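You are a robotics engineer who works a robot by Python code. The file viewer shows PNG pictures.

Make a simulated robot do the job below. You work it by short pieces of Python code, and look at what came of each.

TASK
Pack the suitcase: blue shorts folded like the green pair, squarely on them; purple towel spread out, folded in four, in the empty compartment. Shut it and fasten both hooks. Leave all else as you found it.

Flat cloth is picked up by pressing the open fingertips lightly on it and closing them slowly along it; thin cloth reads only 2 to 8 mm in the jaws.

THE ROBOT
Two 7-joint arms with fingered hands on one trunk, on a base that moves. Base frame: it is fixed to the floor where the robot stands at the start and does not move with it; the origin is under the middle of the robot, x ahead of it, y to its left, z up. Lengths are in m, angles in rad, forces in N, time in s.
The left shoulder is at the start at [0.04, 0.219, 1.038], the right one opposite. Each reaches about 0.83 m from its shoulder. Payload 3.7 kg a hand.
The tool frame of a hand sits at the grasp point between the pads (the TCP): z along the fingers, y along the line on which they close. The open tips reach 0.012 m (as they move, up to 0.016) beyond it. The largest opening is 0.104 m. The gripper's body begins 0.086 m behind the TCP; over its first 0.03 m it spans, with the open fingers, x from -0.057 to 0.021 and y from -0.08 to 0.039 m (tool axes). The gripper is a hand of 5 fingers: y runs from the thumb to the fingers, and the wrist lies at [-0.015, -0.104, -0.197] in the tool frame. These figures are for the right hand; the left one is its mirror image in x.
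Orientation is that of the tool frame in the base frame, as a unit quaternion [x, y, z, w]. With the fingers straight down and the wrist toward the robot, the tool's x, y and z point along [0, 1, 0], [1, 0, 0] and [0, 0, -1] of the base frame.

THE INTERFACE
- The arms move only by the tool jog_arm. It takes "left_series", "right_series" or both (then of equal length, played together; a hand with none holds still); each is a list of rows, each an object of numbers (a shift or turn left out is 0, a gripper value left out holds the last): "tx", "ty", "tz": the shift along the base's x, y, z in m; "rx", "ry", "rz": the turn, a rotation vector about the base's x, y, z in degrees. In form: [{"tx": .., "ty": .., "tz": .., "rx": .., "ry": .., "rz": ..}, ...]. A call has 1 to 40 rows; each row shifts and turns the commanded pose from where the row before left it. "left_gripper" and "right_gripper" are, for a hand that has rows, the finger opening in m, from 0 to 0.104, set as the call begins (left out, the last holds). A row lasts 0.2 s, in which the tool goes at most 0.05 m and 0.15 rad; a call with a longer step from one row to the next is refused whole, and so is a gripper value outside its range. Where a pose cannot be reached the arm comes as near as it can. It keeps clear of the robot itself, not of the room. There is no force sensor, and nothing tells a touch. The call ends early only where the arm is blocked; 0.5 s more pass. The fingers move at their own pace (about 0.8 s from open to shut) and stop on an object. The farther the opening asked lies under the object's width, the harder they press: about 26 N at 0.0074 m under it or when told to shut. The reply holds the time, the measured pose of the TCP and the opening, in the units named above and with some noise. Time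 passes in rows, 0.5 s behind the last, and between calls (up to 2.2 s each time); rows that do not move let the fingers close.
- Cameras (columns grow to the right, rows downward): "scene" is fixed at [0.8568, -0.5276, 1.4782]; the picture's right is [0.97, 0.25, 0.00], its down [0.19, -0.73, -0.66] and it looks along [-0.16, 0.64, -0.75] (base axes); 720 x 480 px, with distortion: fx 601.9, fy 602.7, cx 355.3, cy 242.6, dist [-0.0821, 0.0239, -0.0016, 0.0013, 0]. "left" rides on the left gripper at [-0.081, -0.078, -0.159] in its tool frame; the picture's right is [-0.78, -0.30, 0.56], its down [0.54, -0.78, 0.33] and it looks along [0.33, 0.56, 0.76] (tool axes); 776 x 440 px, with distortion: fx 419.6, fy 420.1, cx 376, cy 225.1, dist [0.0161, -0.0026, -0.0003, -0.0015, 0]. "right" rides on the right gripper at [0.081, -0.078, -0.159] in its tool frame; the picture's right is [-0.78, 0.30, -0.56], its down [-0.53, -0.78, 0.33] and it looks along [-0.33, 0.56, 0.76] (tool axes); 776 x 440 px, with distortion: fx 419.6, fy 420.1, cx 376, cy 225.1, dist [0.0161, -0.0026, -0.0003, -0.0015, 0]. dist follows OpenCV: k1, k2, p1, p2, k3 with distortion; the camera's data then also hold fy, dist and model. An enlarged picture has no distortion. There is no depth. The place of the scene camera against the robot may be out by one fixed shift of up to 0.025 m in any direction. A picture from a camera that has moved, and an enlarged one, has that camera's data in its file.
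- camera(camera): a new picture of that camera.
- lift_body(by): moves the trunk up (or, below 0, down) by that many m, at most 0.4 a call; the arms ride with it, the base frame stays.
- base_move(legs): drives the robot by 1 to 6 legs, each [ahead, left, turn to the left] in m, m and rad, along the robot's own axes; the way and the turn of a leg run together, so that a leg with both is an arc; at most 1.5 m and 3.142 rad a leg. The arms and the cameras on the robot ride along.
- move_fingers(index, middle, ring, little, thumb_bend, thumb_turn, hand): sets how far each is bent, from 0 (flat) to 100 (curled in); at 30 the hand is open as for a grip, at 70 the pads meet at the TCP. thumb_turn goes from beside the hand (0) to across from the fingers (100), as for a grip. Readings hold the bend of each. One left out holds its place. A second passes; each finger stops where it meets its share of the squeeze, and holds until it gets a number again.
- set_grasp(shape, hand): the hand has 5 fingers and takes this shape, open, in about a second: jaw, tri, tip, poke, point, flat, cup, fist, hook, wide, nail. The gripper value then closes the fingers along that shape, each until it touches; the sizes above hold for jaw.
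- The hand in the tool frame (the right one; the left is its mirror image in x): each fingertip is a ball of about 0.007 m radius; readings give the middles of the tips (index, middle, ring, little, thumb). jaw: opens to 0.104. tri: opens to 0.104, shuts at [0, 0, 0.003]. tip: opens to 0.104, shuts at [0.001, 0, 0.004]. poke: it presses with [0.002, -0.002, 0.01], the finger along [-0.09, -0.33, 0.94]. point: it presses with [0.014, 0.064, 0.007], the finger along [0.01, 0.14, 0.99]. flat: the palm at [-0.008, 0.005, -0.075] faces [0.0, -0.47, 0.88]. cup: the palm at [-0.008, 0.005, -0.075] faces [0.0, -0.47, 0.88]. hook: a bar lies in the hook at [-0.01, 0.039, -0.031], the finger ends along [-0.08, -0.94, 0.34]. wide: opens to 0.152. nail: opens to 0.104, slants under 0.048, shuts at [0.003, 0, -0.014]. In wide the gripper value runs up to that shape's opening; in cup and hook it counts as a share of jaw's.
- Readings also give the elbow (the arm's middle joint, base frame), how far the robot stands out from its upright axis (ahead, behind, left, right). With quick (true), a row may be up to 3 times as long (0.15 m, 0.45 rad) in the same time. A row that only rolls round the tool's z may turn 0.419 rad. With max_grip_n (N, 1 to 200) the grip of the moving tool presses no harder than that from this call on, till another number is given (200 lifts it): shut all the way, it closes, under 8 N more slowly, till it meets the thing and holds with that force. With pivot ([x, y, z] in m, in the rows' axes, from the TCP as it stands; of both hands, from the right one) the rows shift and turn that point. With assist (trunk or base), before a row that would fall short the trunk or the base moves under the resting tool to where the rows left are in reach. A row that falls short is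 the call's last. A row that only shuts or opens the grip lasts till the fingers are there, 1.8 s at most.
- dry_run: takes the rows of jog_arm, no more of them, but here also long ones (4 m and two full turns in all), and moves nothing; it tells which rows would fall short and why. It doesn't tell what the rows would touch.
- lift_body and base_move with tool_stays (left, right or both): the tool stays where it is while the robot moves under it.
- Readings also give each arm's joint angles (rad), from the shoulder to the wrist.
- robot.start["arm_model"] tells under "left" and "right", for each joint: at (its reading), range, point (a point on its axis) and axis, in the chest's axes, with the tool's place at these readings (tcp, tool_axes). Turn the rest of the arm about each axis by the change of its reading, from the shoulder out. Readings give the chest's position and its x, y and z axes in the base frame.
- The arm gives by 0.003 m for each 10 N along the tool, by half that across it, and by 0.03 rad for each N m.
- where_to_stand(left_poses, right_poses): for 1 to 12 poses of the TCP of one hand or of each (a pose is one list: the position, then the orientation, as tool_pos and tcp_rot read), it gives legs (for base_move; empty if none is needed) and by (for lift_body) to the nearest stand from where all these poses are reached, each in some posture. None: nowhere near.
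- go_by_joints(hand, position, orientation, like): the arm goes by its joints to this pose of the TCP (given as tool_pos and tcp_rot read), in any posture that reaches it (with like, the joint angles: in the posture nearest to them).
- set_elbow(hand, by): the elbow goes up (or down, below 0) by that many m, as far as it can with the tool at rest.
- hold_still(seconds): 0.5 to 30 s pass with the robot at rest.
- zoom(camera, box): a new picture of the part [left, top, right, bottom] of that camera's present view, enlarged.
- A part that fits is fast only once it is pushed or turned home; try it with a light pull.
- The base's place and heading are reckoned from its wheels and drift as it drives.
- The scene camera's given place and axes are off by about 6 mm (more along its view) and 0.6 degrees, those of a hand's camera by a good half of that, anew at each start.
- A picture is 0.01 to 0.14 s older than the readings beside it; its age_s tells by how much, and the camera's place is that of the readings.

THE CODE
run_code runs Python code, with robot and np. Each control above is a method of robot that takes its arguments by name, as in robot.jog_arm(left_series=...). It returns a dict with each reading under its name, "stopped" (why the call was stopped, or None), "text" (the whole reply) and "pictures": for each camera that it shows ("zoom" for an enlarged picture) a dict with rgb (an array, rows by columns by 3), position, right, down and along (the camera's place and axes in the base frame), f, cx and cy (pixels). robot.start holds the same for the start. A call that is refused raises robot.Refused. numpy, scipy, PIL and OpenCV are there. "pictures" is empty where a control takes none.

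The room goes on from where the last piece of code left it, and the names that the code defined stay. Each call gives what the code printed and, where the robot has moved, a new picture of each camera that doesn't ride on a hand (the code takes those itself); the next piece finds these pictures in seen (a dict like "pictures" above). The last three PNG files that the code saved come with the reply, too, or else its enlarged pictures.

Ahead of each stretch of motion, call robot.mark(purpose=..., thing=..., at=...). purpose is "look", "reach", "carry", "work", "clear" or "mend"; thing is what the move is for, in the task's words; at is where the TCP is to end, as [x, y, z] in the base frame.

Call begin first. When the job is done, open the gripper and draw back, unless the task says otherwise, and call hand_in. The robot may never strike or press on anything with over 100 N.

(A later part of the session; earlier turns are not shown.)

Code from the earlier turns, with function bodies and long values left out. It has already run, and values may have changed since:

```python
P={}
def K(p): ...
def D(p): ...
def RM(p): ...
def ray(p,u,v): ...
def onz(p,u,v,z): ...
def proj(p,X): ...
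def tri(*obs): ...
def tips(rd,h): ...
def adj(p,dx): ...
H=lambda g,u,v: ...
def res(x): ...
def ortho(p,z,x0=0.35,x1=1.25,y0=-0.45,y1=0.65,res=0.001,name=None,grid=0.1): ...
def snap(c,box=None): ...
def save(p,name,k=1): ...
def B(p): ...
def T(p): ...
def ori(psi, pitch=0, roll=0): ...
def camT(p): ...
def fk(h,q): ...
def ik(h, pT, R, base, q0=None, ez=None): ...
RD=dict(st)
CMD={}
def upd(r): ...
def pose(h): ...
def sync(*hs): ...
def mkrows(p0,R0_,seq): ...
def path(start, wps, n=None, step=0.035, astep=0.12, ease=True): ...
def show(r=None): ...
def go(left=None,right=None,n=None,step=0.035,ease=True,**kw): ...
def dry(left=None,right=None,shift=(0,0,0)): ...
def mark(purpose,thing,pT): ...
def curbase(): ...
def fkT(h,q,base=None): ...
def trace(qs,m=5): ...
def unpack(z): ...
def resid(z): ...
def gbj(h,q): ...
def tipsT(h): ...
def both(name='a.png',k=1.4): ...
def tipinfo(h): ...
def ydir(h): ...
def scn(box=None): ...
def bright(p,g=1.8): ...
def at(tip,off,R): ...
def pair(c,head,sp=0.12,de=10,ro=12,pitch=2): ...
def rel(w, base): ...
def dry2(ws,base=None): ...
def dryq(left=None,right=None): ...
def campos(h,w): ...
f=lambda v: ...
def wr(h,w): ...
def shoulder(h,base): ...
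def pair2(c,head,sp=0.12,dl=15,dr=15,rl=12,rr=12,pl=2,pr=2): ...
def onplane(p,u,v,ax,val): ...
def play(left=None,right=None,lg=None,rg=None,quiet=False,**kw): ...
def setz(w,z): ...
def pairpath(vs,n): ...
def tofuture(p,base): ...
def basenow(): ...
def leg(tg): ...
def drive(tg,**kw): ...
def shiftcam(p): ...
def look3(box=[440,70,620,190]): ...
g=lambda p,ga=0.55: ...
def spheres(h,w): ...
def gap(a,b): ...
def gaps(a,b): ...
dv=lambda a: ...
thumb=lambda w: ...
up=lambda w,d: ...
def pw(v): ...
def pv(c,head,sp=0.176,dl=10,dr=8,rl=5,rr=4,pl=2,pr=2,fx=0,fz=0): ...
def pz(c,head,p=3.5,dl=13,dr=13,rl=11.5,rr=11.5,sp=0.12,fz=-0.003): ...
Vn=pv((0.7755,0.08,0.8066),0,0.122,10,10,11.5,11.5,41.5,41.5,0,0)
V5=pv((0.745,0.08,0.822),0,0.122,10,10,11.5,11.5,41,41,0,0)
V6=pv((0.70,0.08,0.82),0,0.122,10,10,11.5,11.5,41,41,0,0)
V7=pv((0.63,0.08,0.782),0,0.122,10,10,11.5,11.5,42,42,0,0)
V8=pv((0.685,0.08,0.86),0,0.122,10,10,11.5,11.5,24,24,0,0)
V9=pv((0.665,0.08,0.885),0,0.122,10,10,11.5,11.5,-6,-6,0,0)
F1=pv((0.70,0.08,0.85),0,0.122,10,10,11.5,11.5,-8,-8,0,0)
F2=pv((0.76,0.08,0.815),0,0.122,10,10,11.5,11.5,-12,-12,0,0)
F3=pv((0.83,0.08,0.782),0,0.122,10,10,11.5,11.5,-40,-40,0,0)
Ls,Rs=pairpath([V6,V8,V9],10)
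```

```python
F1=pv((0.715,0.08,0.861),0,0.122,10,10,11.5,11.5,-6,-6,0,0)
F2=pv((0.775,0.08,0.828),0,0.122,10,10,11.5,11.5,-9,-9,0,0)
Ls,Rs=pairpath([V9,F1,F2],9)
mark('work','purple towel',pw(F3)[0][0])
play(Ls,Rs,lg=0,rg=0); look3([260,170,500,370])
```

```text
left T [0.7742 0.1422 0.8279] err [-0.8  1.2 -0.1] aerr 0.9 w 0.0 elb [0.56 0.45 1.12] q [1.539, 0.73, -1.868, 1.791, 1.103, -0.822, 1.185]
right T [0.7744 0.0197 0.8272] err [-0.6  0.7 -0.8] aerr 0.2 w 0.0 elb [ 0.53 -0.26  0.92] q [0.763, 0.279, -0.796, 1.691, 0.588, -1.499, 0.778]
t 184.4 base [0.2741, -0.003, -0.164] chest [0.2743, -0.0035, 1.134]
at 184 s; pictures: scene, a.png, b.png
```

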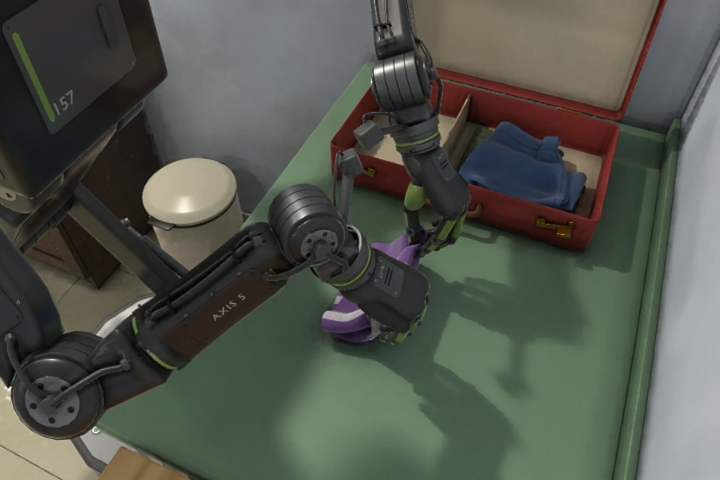

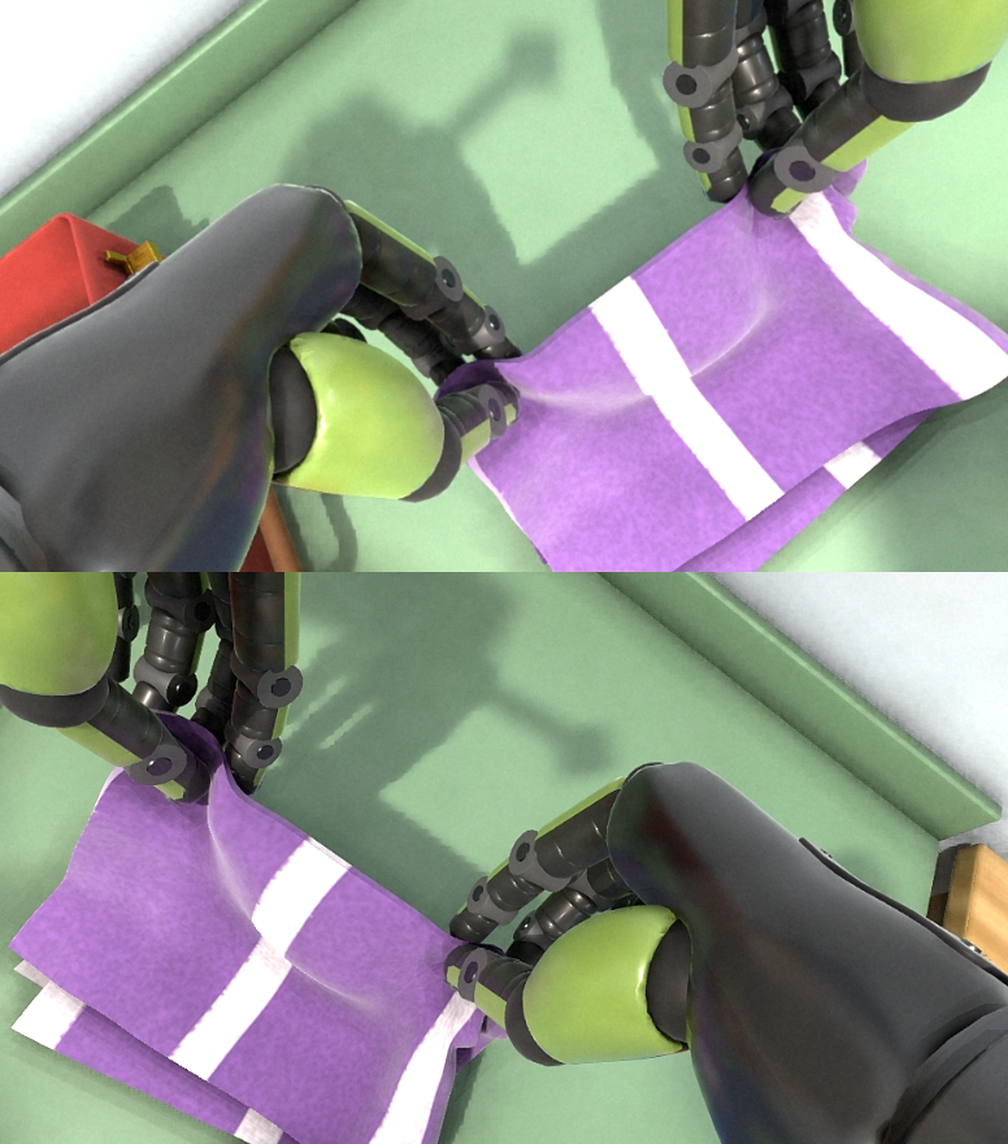

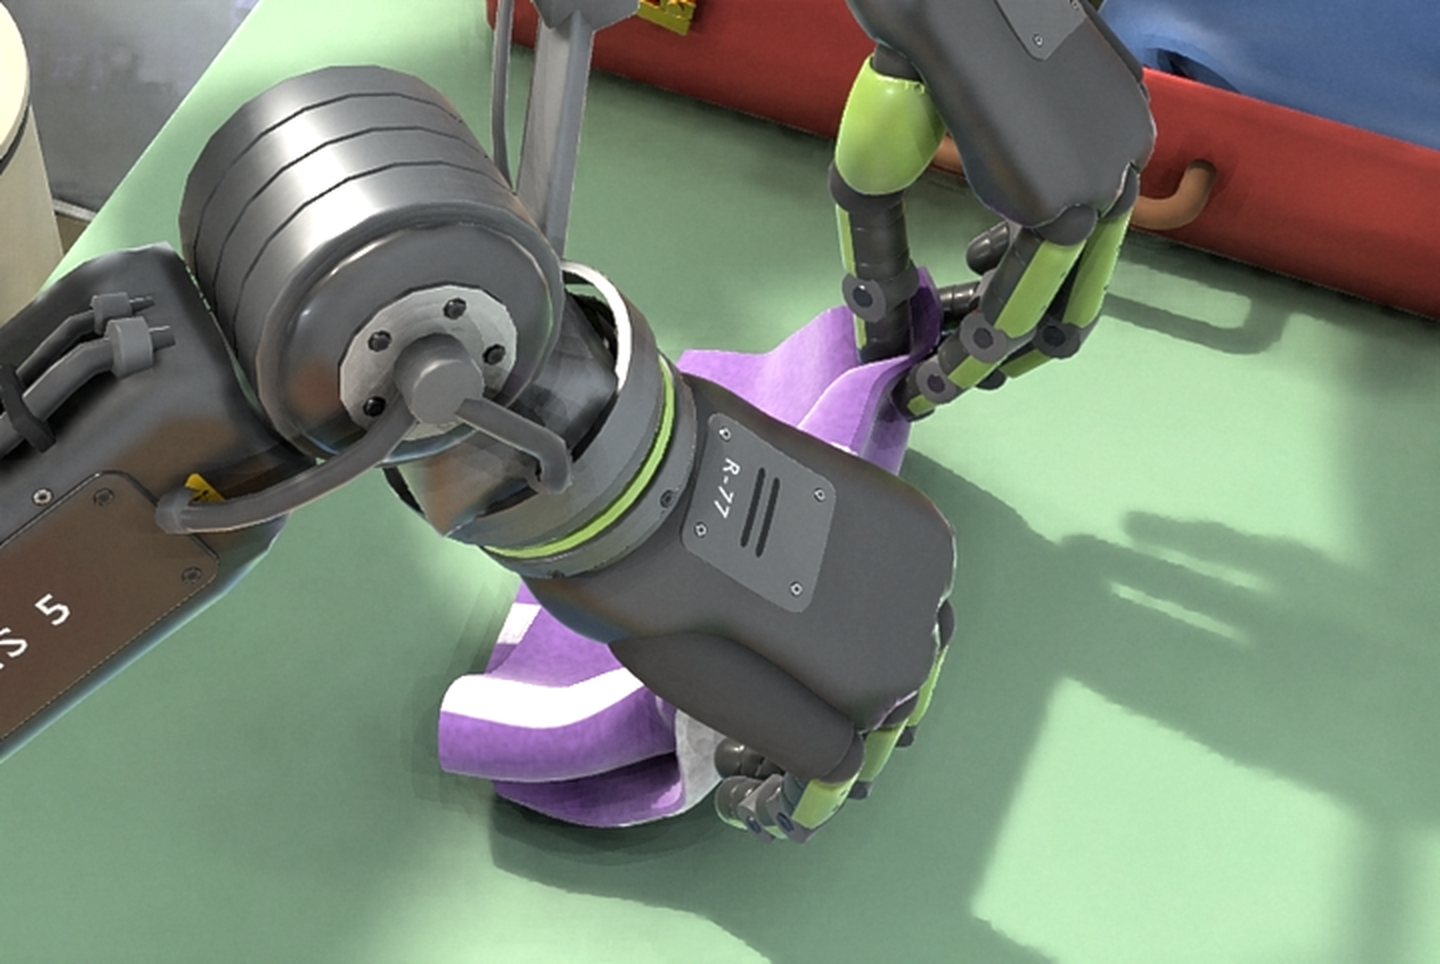

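```python
F3=pv((0.81,0.08,0.802),0,0.122,10,10,11.5,11.5,-22,-22,0,0)
F4=pv((0.838,0.08,0.781),0,0.122,10,10,11.5,11.5,-42,-42,0,0)
F5=pv((0.858,0.08,0.784),0,0.124,10,10,11.5,11.5,-38,-38,0,0)
F6=pv((0.875,0.08,0.80),0,0.13,10,10,11.5,11.5,-32,-32,0,0)
Ls,Rs=pairpath([F2,F3,F4,F5,F6],14); r=dryq(Ls,Rs)
Ls,Rs=pairpath([F2,F3,F4],8)
if 'every row' in r['text']:
    play(Ls,Rs,lg=0,rg=0); look3([290,200,530,400])
    for h in('left','right'): print(tipsT(h).round(3))
```

```text
['right hand would fall short: row 10, 11 (row 10: the arm is stretched; short by 0.003 m and 0.017 rad; the last pose is in reach with the trunk moved by -0.05 m; with assist the robot looks for a place from which the rows are in reach)']
at 184 s; pictures: scene
```

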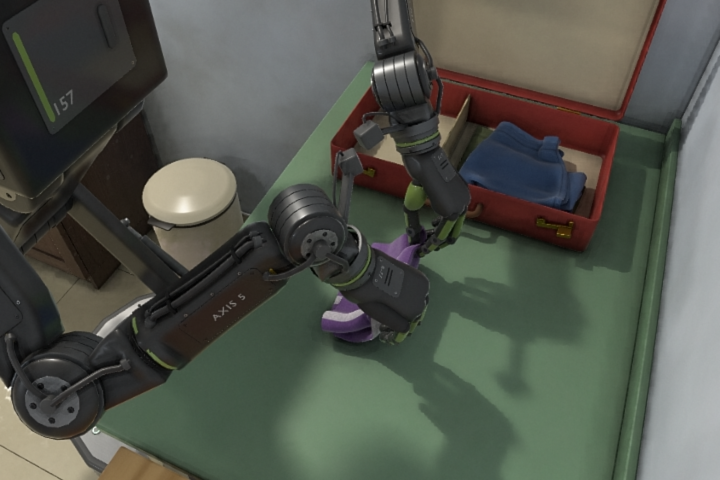

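```python
F3=pv((0.80,0.08,0.804),0,0.122,10,10,11.5,11.5,-20,-20,0,0)
F4=pv((0.822,0.08,0.781),0,0.122,10,10,11.5,11.5,-37,-37,0,0)
F5=pv((0.842,0.08,0.784),0,0.124,10,10,11.5,11.5,-30,-30,0,0)
F6=pv((0.865,0.08,0.795),0,0.13,10,10,11.5,11.5,-20,-20,0,0)
Ls,Rs=pairpath([F2,F3,F4,F5,F6],14); r=dryq(Ls,Rs)
Ls,Rs=pairpath([F2,F3,F4],7)
if 'every row' in r['text']:
    mark('work','purple towel',Ls[-1][0])
    play(Ls,Rs,lg=0,rg=0); look3([290,200,530,400])
    for h in('left','right'): print(tipsT(h).round(3))
```

```text
['every row is in reach']
left T [0.8219 0.1421 0.7805] err [-0.1  1.1 -0.5] aerr 0.7 w 0.0 elb [0.61 0.35 1.07] q [1.381, 0.356, -1.73, 0.894, 1.826, -1.161, 0.447]
right T [0.8221 0.0195 0.78  ] err [ 0.1  0.5 -1. ] aerr 0.1 w 0.0 elb [ 0.59 -0.17  0.99] q [1.054, -0.002, -0.735, 0.719, 0.867, -1.524, 0.433]
t 186.4 base [0.2741, -0.003, -0.164] chest [0.2747, -0.0039, 1.1338]
[[0.826 0.131 0.772]
 [0.827 0.15  0.769]
 [0.823 0.168 0.772]
 [0.832 0.185 0.777]
 [0.817 0.141 0.782]]
[[ 0.827  0.032  0.772]
 [ 0.825  0.009  0.775]
 [ 0.825 -0.007  0.772]
 [ 0.834 -0.024  0.776]
 [ 0.818  0.025  0.782]]
at 186 s; pictures: scene, a.png, b.png
```

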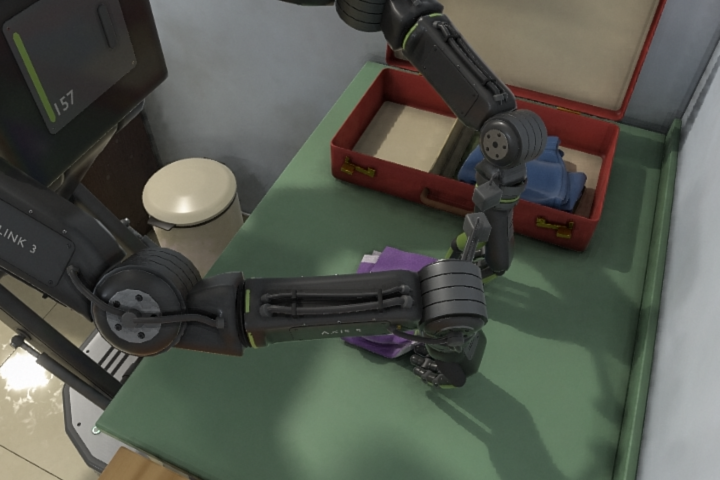

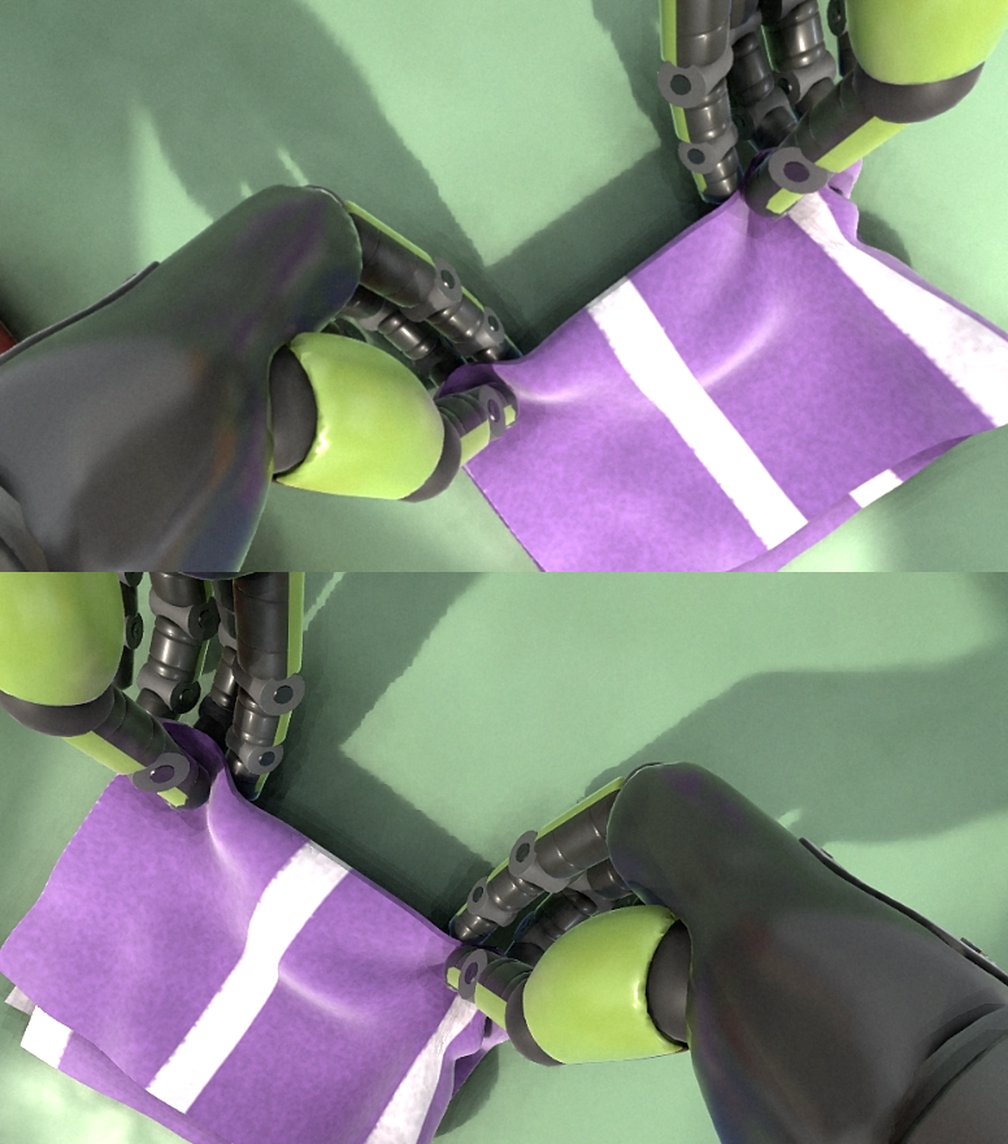

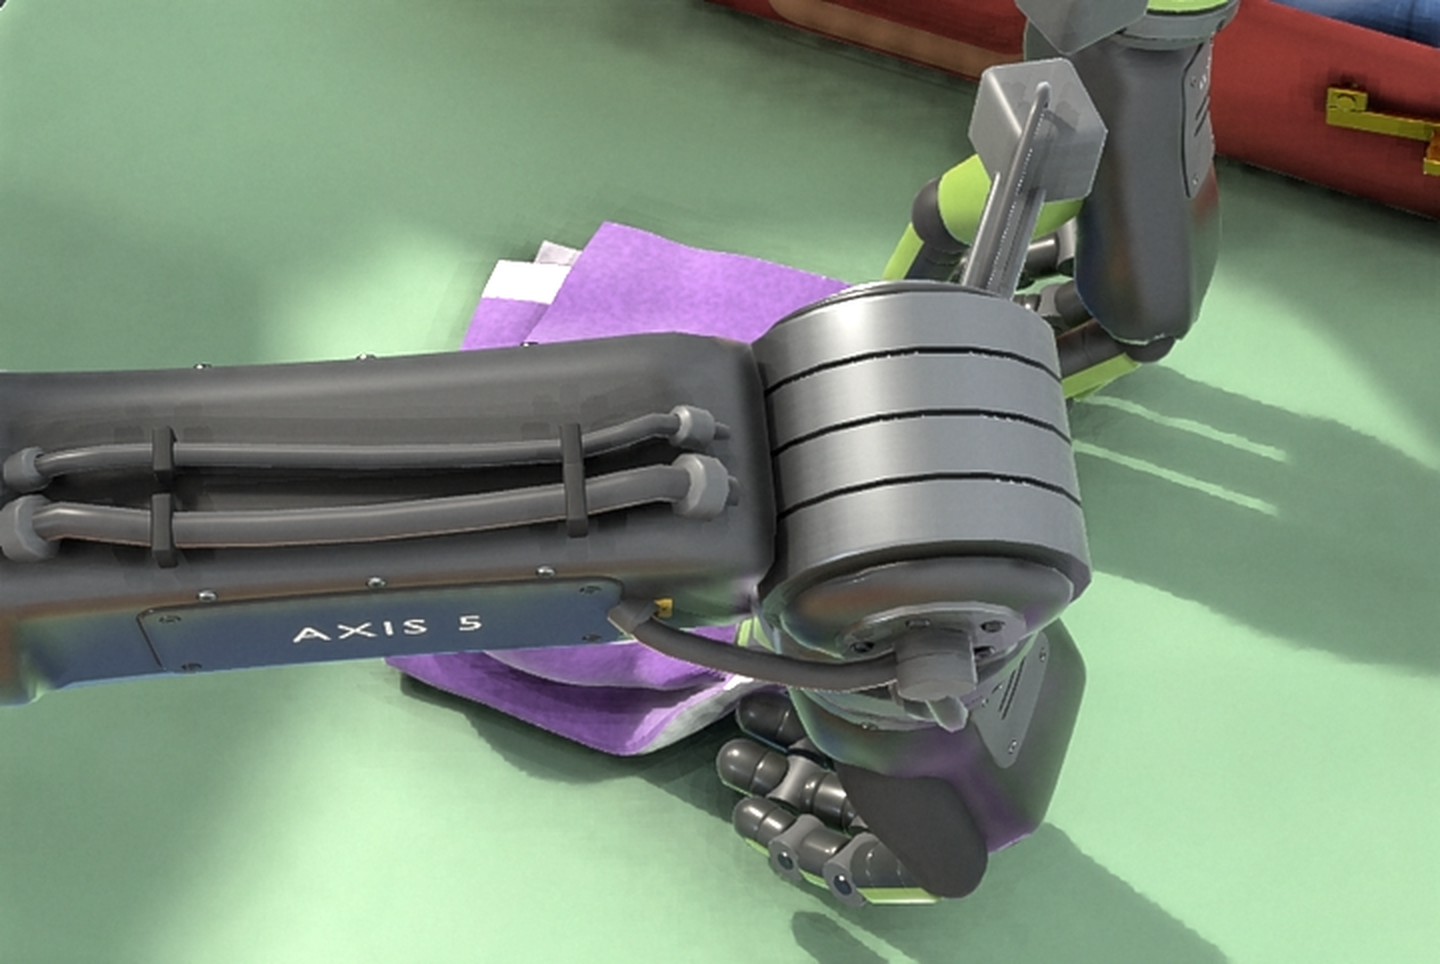

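```python
La,Ra=pairpath([F4,F5,F6],5)
Lb=path(La[-1],[(np.array([0.855,0.15,0.85]),ori(-8,-10,-6)),(np.array([0.79,0.13,0.90]),ori(0,0,0))],7)
Rb=path(Ra[-1],[(np.array([0.85,-0.01,0.85]),ori(12,-8,10)),(np.array([0.72,-0.11,0.92]),ori(20,10,5))],7)
print(gaps(La+Lb,Ra+Rb)); r=dryq(La+Lb,Ra+Rb)
if 'every row' in r['text']:
    mark('clear','purple towel',Lb[-1][0])
    play(La+Lb,Ra+Rb,lg=0.04,rg=0.04); look3([310,220,490,390])
    save(ortho(P['s'],0.76,0.62,0.92,-0.08,0.24,0.0004,grid=0.05),'c.png',1)
```

```text
[0.008, 0.009, 0.011, 0.013, 0.015, 0.02, 0.029, 0.045, 0.068, 0.089, 0.108, 0.124]
['every row is in reach']
left T [0.79   0.1309 0.9   ] err [0.  0.9 0. ] aerr 0.8 w 0.0405 elb [0.58 0.41 1.19] q [1.791, 0.569, -1.962, 1.895, 0.967, -1.143, 1.539]
right T [ 0.719  -0.1105  0.9197] err [-1.  -0.5 -0.3] aerr 0.3 w 0.0393 elb [ 0.45 -0.4   0.95] q [0.606, 0.771, -0.553, 2.267, 0.742, -1.393, 0.62]
t 190.0 base [0.2741, -0.003, -0.164] chest [0.2731, -0.0048, 1.1322]
at 190 s; pictures: scene, a.png, b.png, c.png
```

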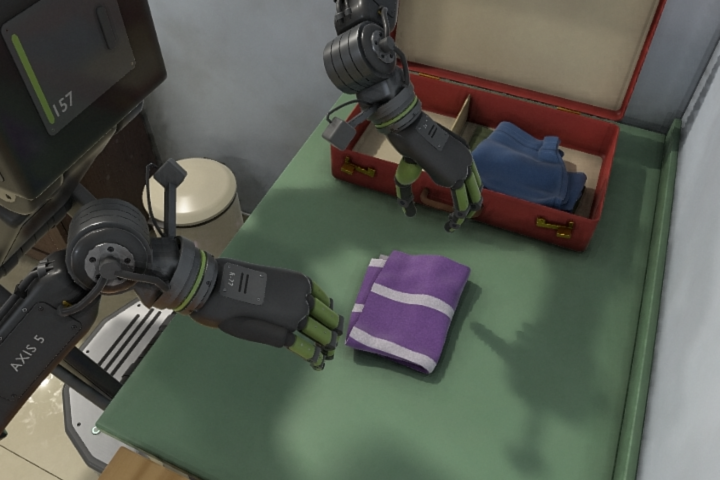

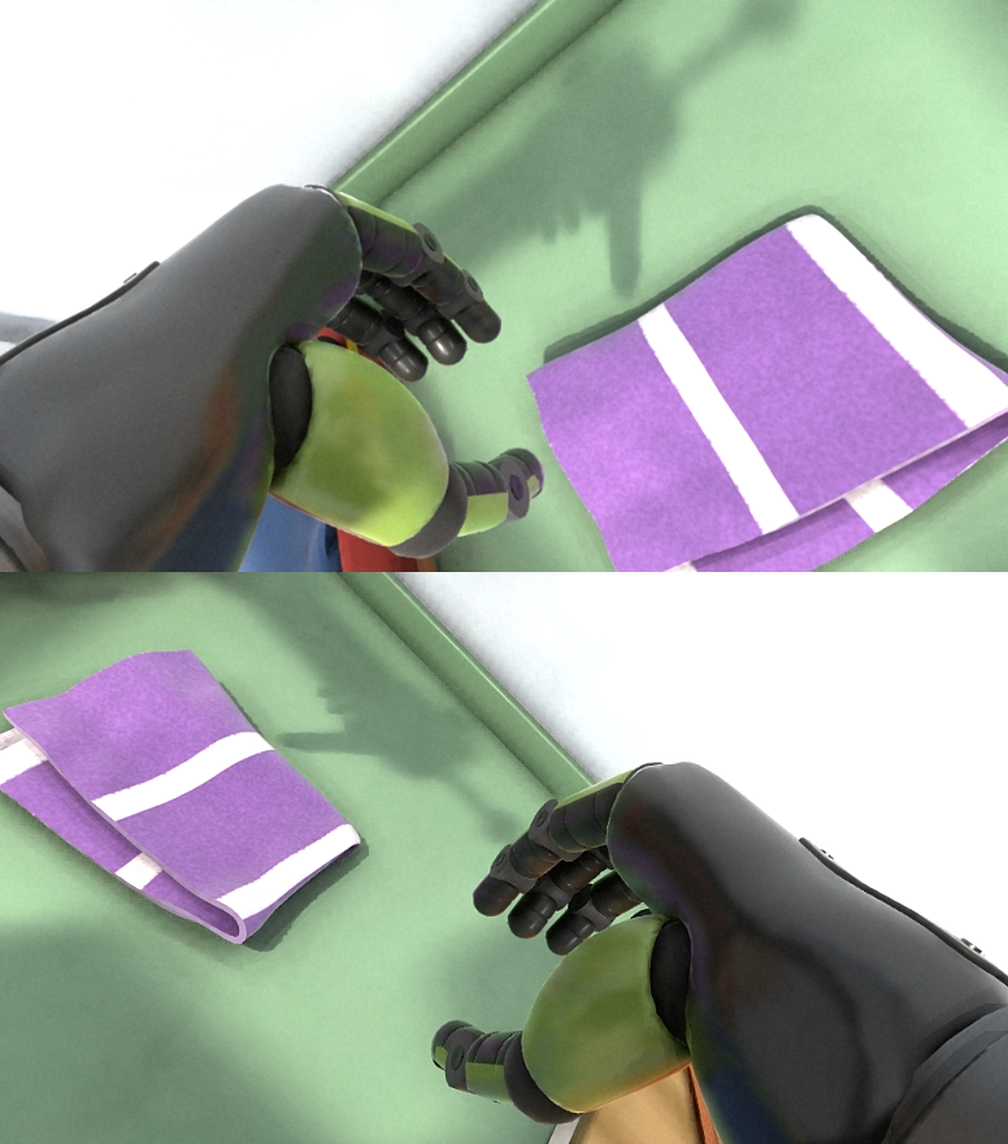

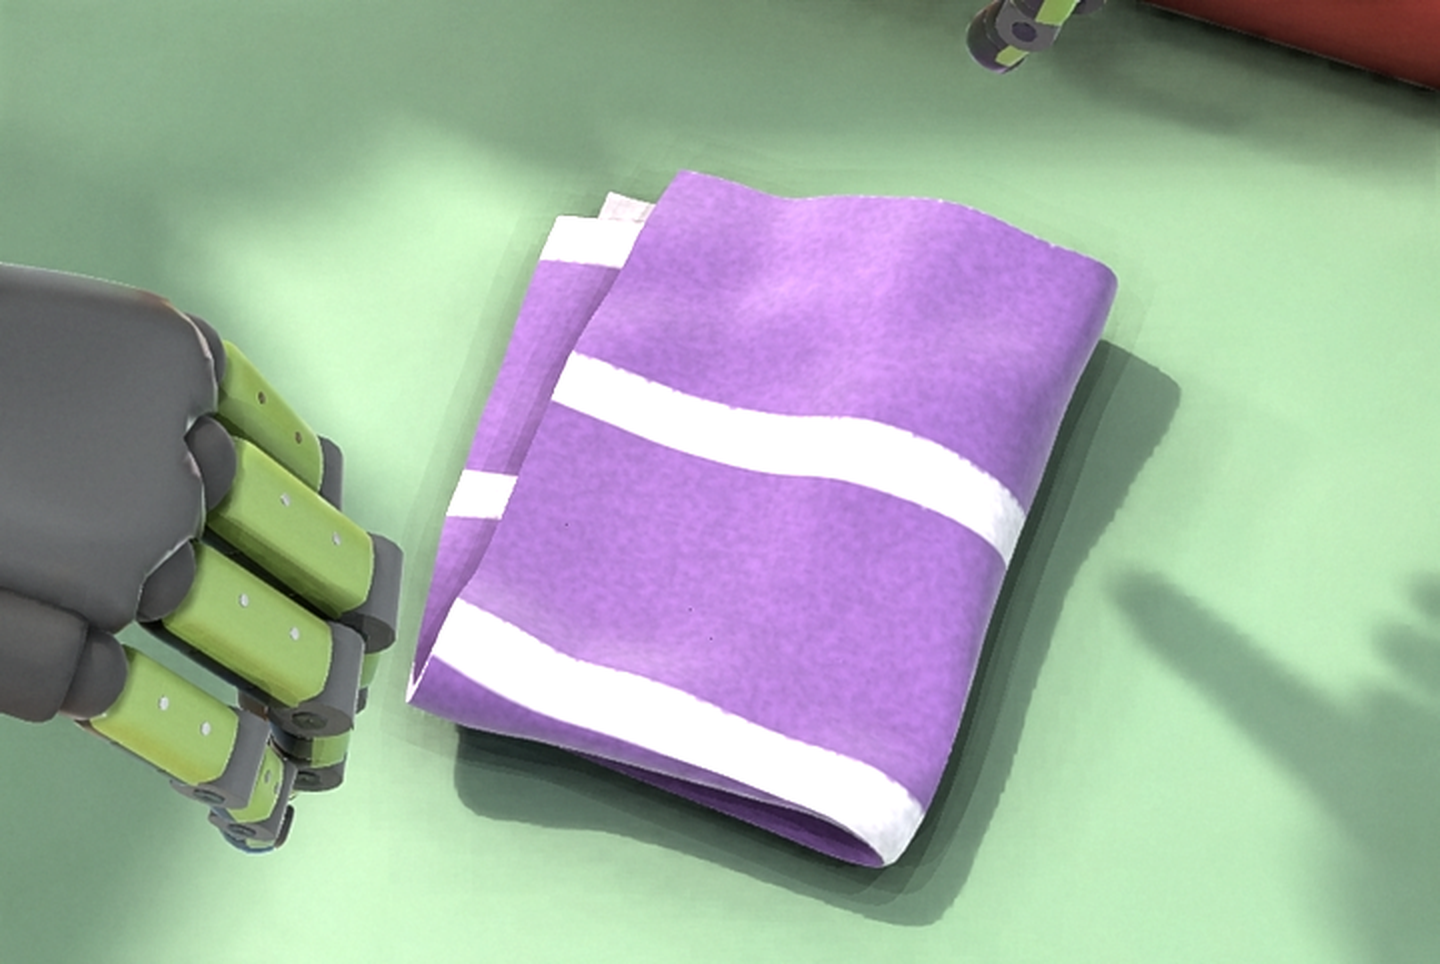

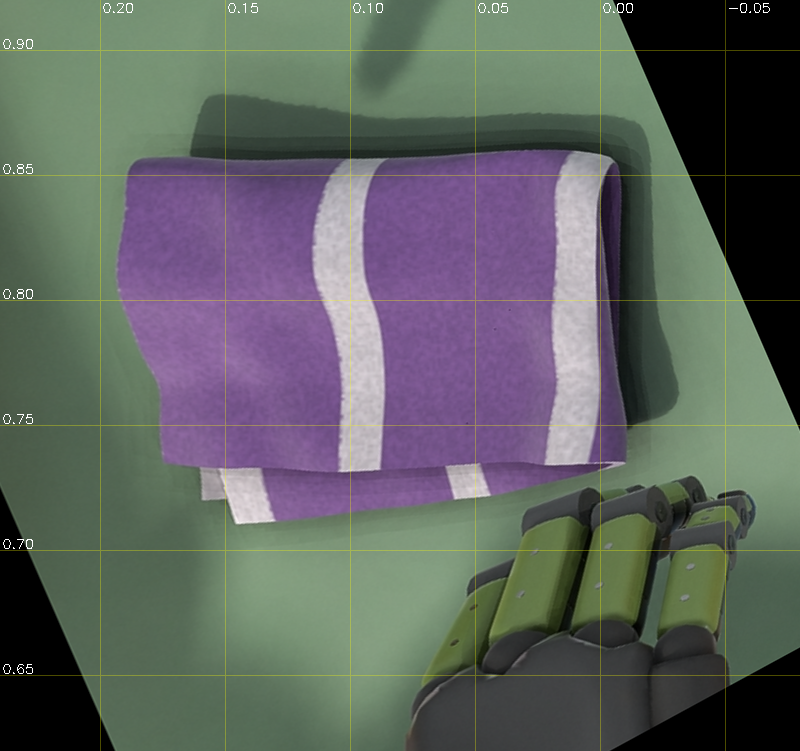

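```python
P['s']=scn([345,235,425,290]); P['r']=camT(snap('right',[0,40,300,300])); P['l']=camT(snap('left',[380,140,776,440]))
save(bright(P['s'],1.3),'a.png',1.5); save(bright(P['r'],1.6),'b.png',1.5); save(bright(P['l'],1.4),'c.png',1.5)
```

```text
at 190 s; pictures: a.png, b.png, c.png
```

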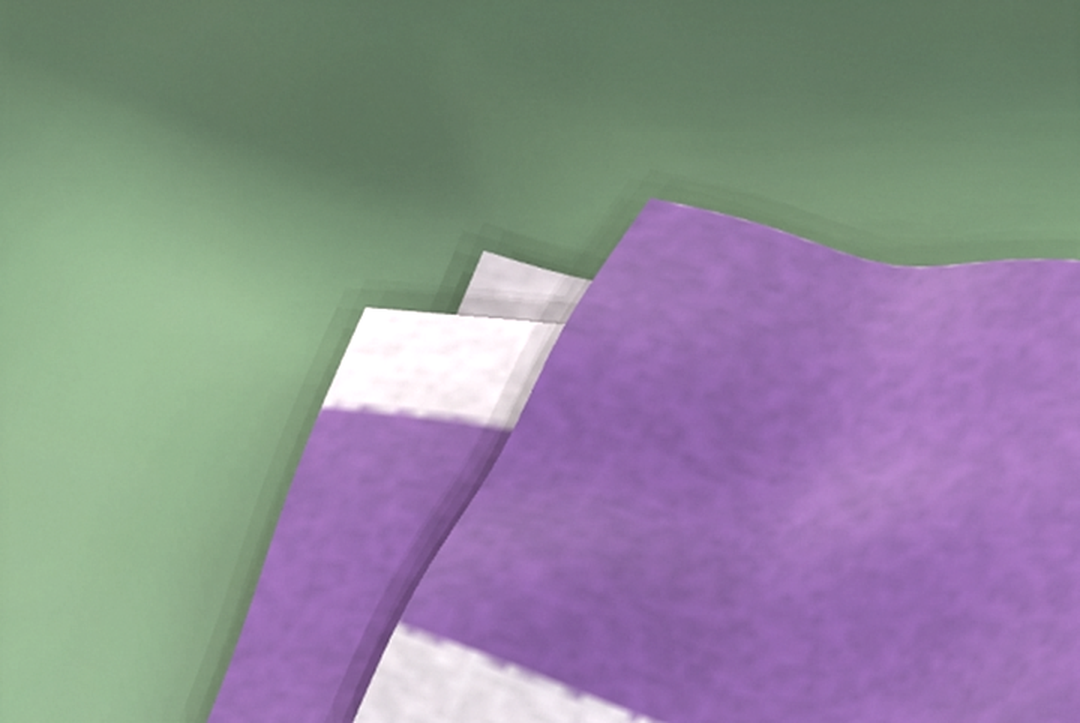

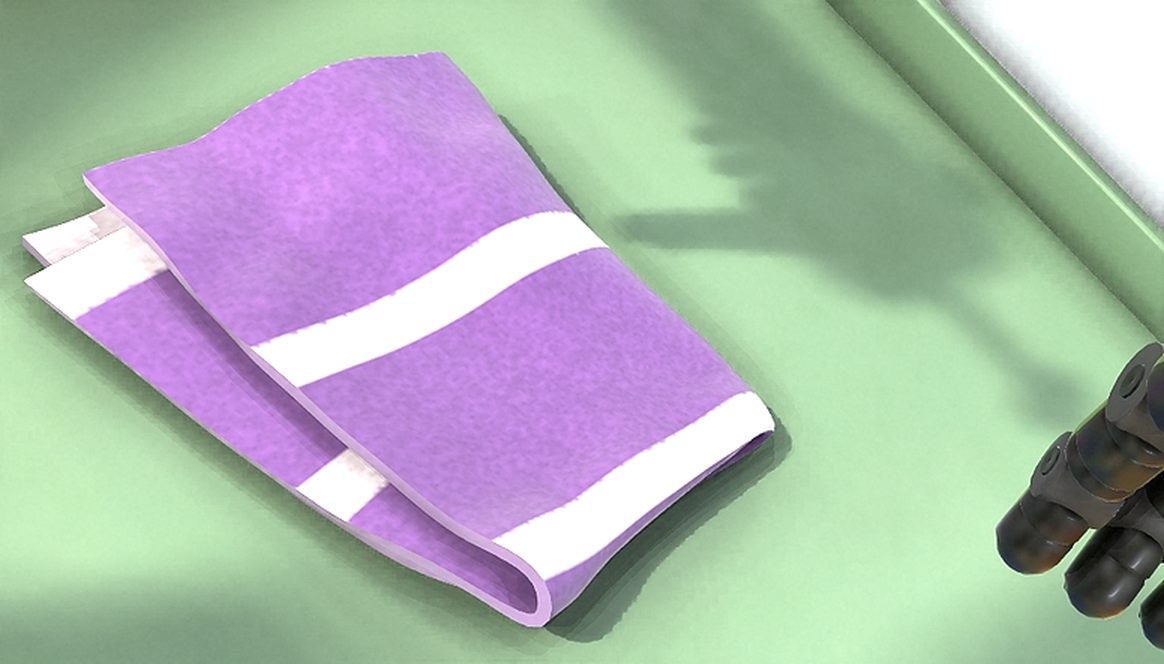

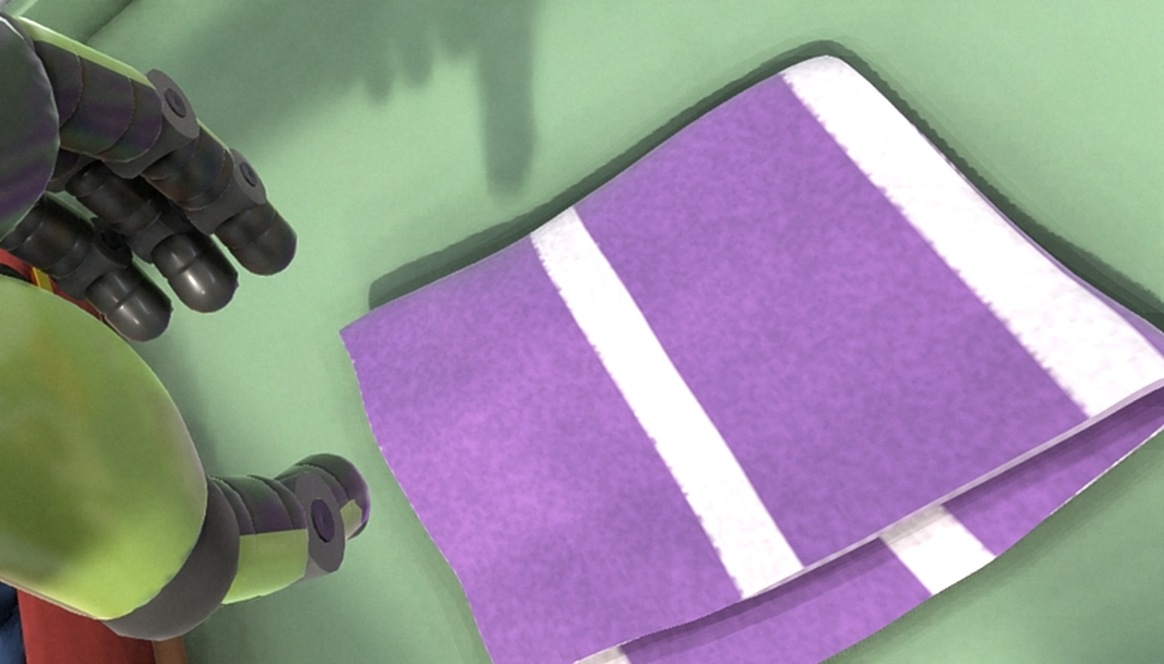

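```python
k=1.5; r_=shiftcam(P['r']); l_=shiftcam(P['l'])
print('T1',tri((P['s'],652/k,198/k),(r_,84/k,174/k)))
print('T2',tri((P['s'],366/k,307/k),(r_,24/k,279/k)))
print('T3',tri((P['s'],484/k,251/k),(r_,23/k,235/k)))
print('stripe top near',tri((l_,803/k,566/k),(r_,298/k,386/k)),tri((l_,742/k,597/k),(r_,250/k,347/k)))
print('stripe2 near',tri((l_,996/k,555/k),(r_,350/k,520/k)))
print('right stripe near',tri((l_,1087/k,417/k),(r_,494/k,540/k)))
print('crest stripe',tri((l_,578/k,207/k),(r_,606/k,246/k)))
print('crest right',tri((l_,779/k,73/k),(r_,750/k,391/k)))
print('crest left',tri((l_,340/k,330/k),(r_,441/k,53/k)))
```

```text
T1 (array([0.7376, 0.1658, 0.7664]), [0.0027, 0.0027])
T2 (array([0.7101, 0.1458, 0.7565]), [0.0021, 0.0021])
T3 (array([0.719 , 0.161 , 0.7539]), [0.0023, 0.0023])
stripe top near (array([0.7357, 0.0799, 0.7662]), [0.0021, 0.0021]) (array([0.7347, 0.0975, 0.7643]), [0.0021, 0.0021])
stripe2 near (array([0.7225, 0.0408, 0.7594]), [0.002, 0.002])
right stripe near (array([0.7398, 0.0088, 0.7761]), [0.0016, 0.0016])
crest stripe (array([0.8549, 0.082 , 0.7636]), [0.0004, 0.0004])
crest right (array([0.8606, 0.009 , 0.7579]), [0.0004, 0.0004])
crest left (array([0.8623, 0.1774, 0.7648]), [0.0013, 0.0013])
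at 190 s; pictures: none, as the robot has not moved
```

```python
Q=(np.array([0.7855-0.004,0.128-0.003,0.795]),ori(0,0,-3))
mark('mend','purple towel',Q[0])
upd(robot.set_grasp(shape='wide',hand='left')); print(RD['left_fingertips'],RD['left_grip_width'])
go(left=[Q],n=6,lg=0.119)
print(RD['left_fingertips']); print(tipsT('left').round(3))
look3([310,200,490,390])
save(ortho(P['l'],0.757,0.66,0.90,-0.04,0.22,0.0004,grid=0.02),'c.png',1.3)
```

```text
[[-0.0059, 0.0808, -0.0137], [0.0103, 0.0793, -0.0103], [0.0281, 0.078, -0.0134], [0.0454, 0.0755, -0.0334], [0.001, -0.0813, -0.014]] 0.1503
left T [0.7812 0.1255 0.7945] err [-0.3  0.5 -0.5] aerr 0.7 w 0.1175 elb [0.59 0.4  1.12] q [1.552, 0.539, -2.032, 1.826, 0.686, -1.031, 1.703]
right T [ 0.7188 -0.1107  0.9196] err [-1.2 -0.7 -0.4] aerr 0.3 w 0.0393 elb [ 0.45 -0.4   0.95] q [0.604, 0.78, -0.564, 2.267, 0.738, -1.381, 0.625]
t 192.6 base [0.2741, -0.003, -0.164] chest [0.2731, -0.0049, 1.1347]
[[-0.0055, 0.0665, -0.0007], [0.0111, 0.0672, -0.0001], [0.0262, 0.0673, -0.0046], [0.0421, 0.06, -0.0217], [0.0, -0.0665, -0.0024]]
[[0.848 0.119 0.796]
 [0.848 0.136 0.794]
 [0.849 0.151 0.798]
 [0.842 0.168 0.814]
 [0.715 0.126 0.797]]
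at 193 s; pictures: scene, a.png, b.png, c.png
```

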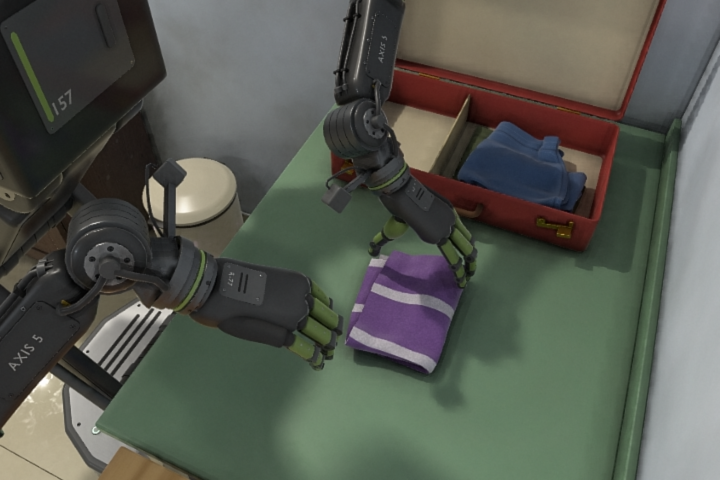

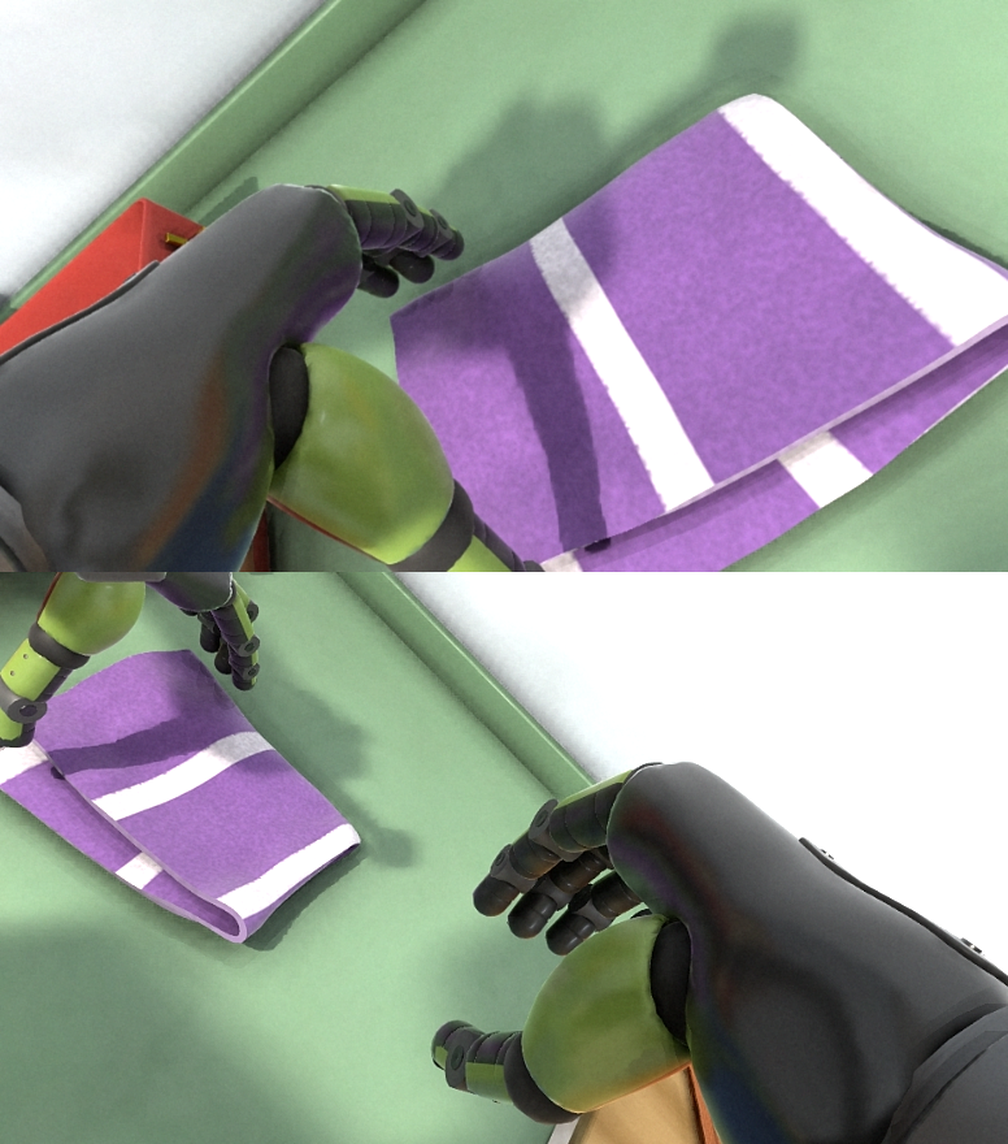

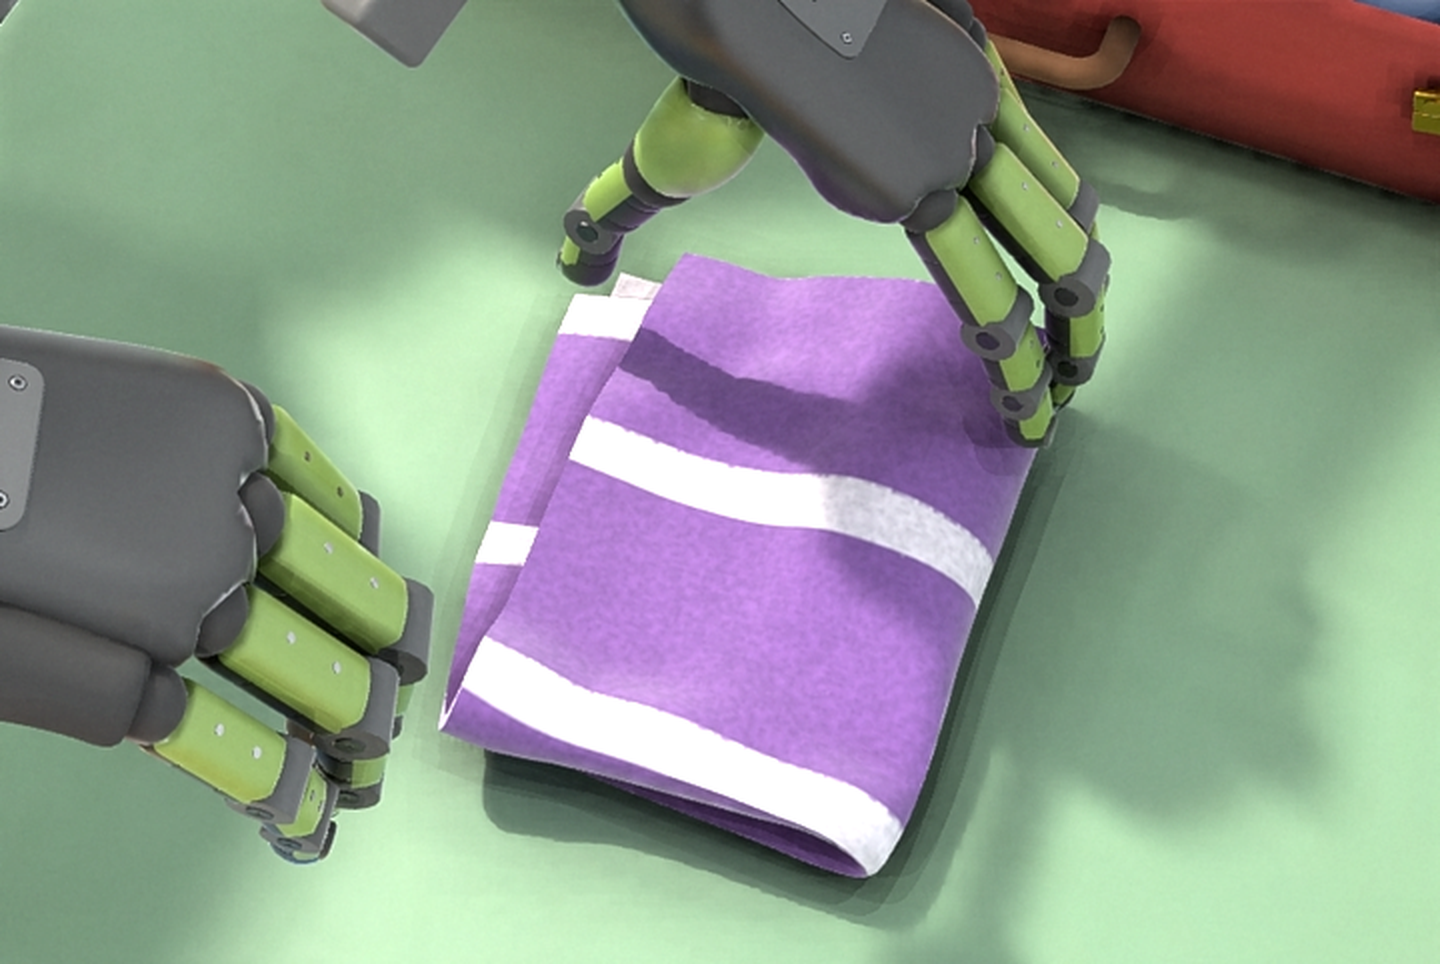

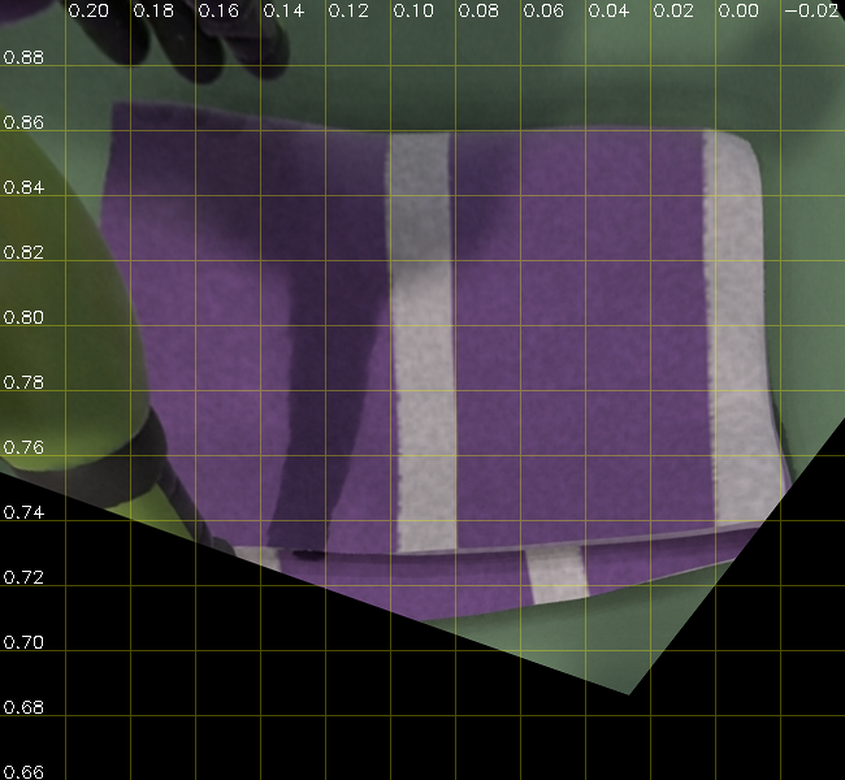

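```python
Q1=(np.array([0.782,0.124,0.7615]),ori(0,1.2,-3))
mark('mend','purple towel',Q1[0])
go(left=[Q1],n=4,lg=0.119); print(tipsT('left').round(4))
for w,dz in((0.109,0.0018),(0.099,0.0038)):
    play([up(Q1,dz)],lg=w,quiet=True); print(RD['left_grip_width'],round((pose('left')[0][2]-CMD['left'][0][2])*1000,1),tipsT('left')[[0,1,4]].round(4).tolist())
look3([310,200,490,390])
```

```text
left T [0.7812 0.1242 0.7626] err [-0.8  0.2  1.1] aerr 0.8 w 0.1175 elb [0.59 0.4  1.1 ] q [1.466, 0.522, -2.037, 1.778, 0.576, -1.014, 1.747]
right T [ 0.7186 -0.1109  0.9196] err [-1.4 -0.9 -0.4] aerr 0.3 w 0.0393 elb [ 0.45 -0.4   0.95] q [0.604, 0.78, -0.564, 2.267, 0.738, -1.381, 0.623]
t 193.9 base [0.2741, -0.0031, -0.164] chest [0.2727, -0.005, 1.1347]
[[0.8476 0.118  0.7654]
 [0.8467 0.1345 0.7644]
 [0.8487 0.1498 0.7677]
 [0.8412 0.1666 0.7838]
 [0.7146 0.1252 0.7632]]
0.0852 2.0 [[0.8296, 0.1181, 0.7618], [0.8368, 0.1342, 0.7635], [0.7465, 0.1248, 0.7609]]
0.0966 0.4 [[0.8361, 0.1172, 0.7629], [0.8378, 0.1344, 0.762], [0.725, 0.1248, 0.763]]
at 196 s; pictures: scene, a.png, b.png
```

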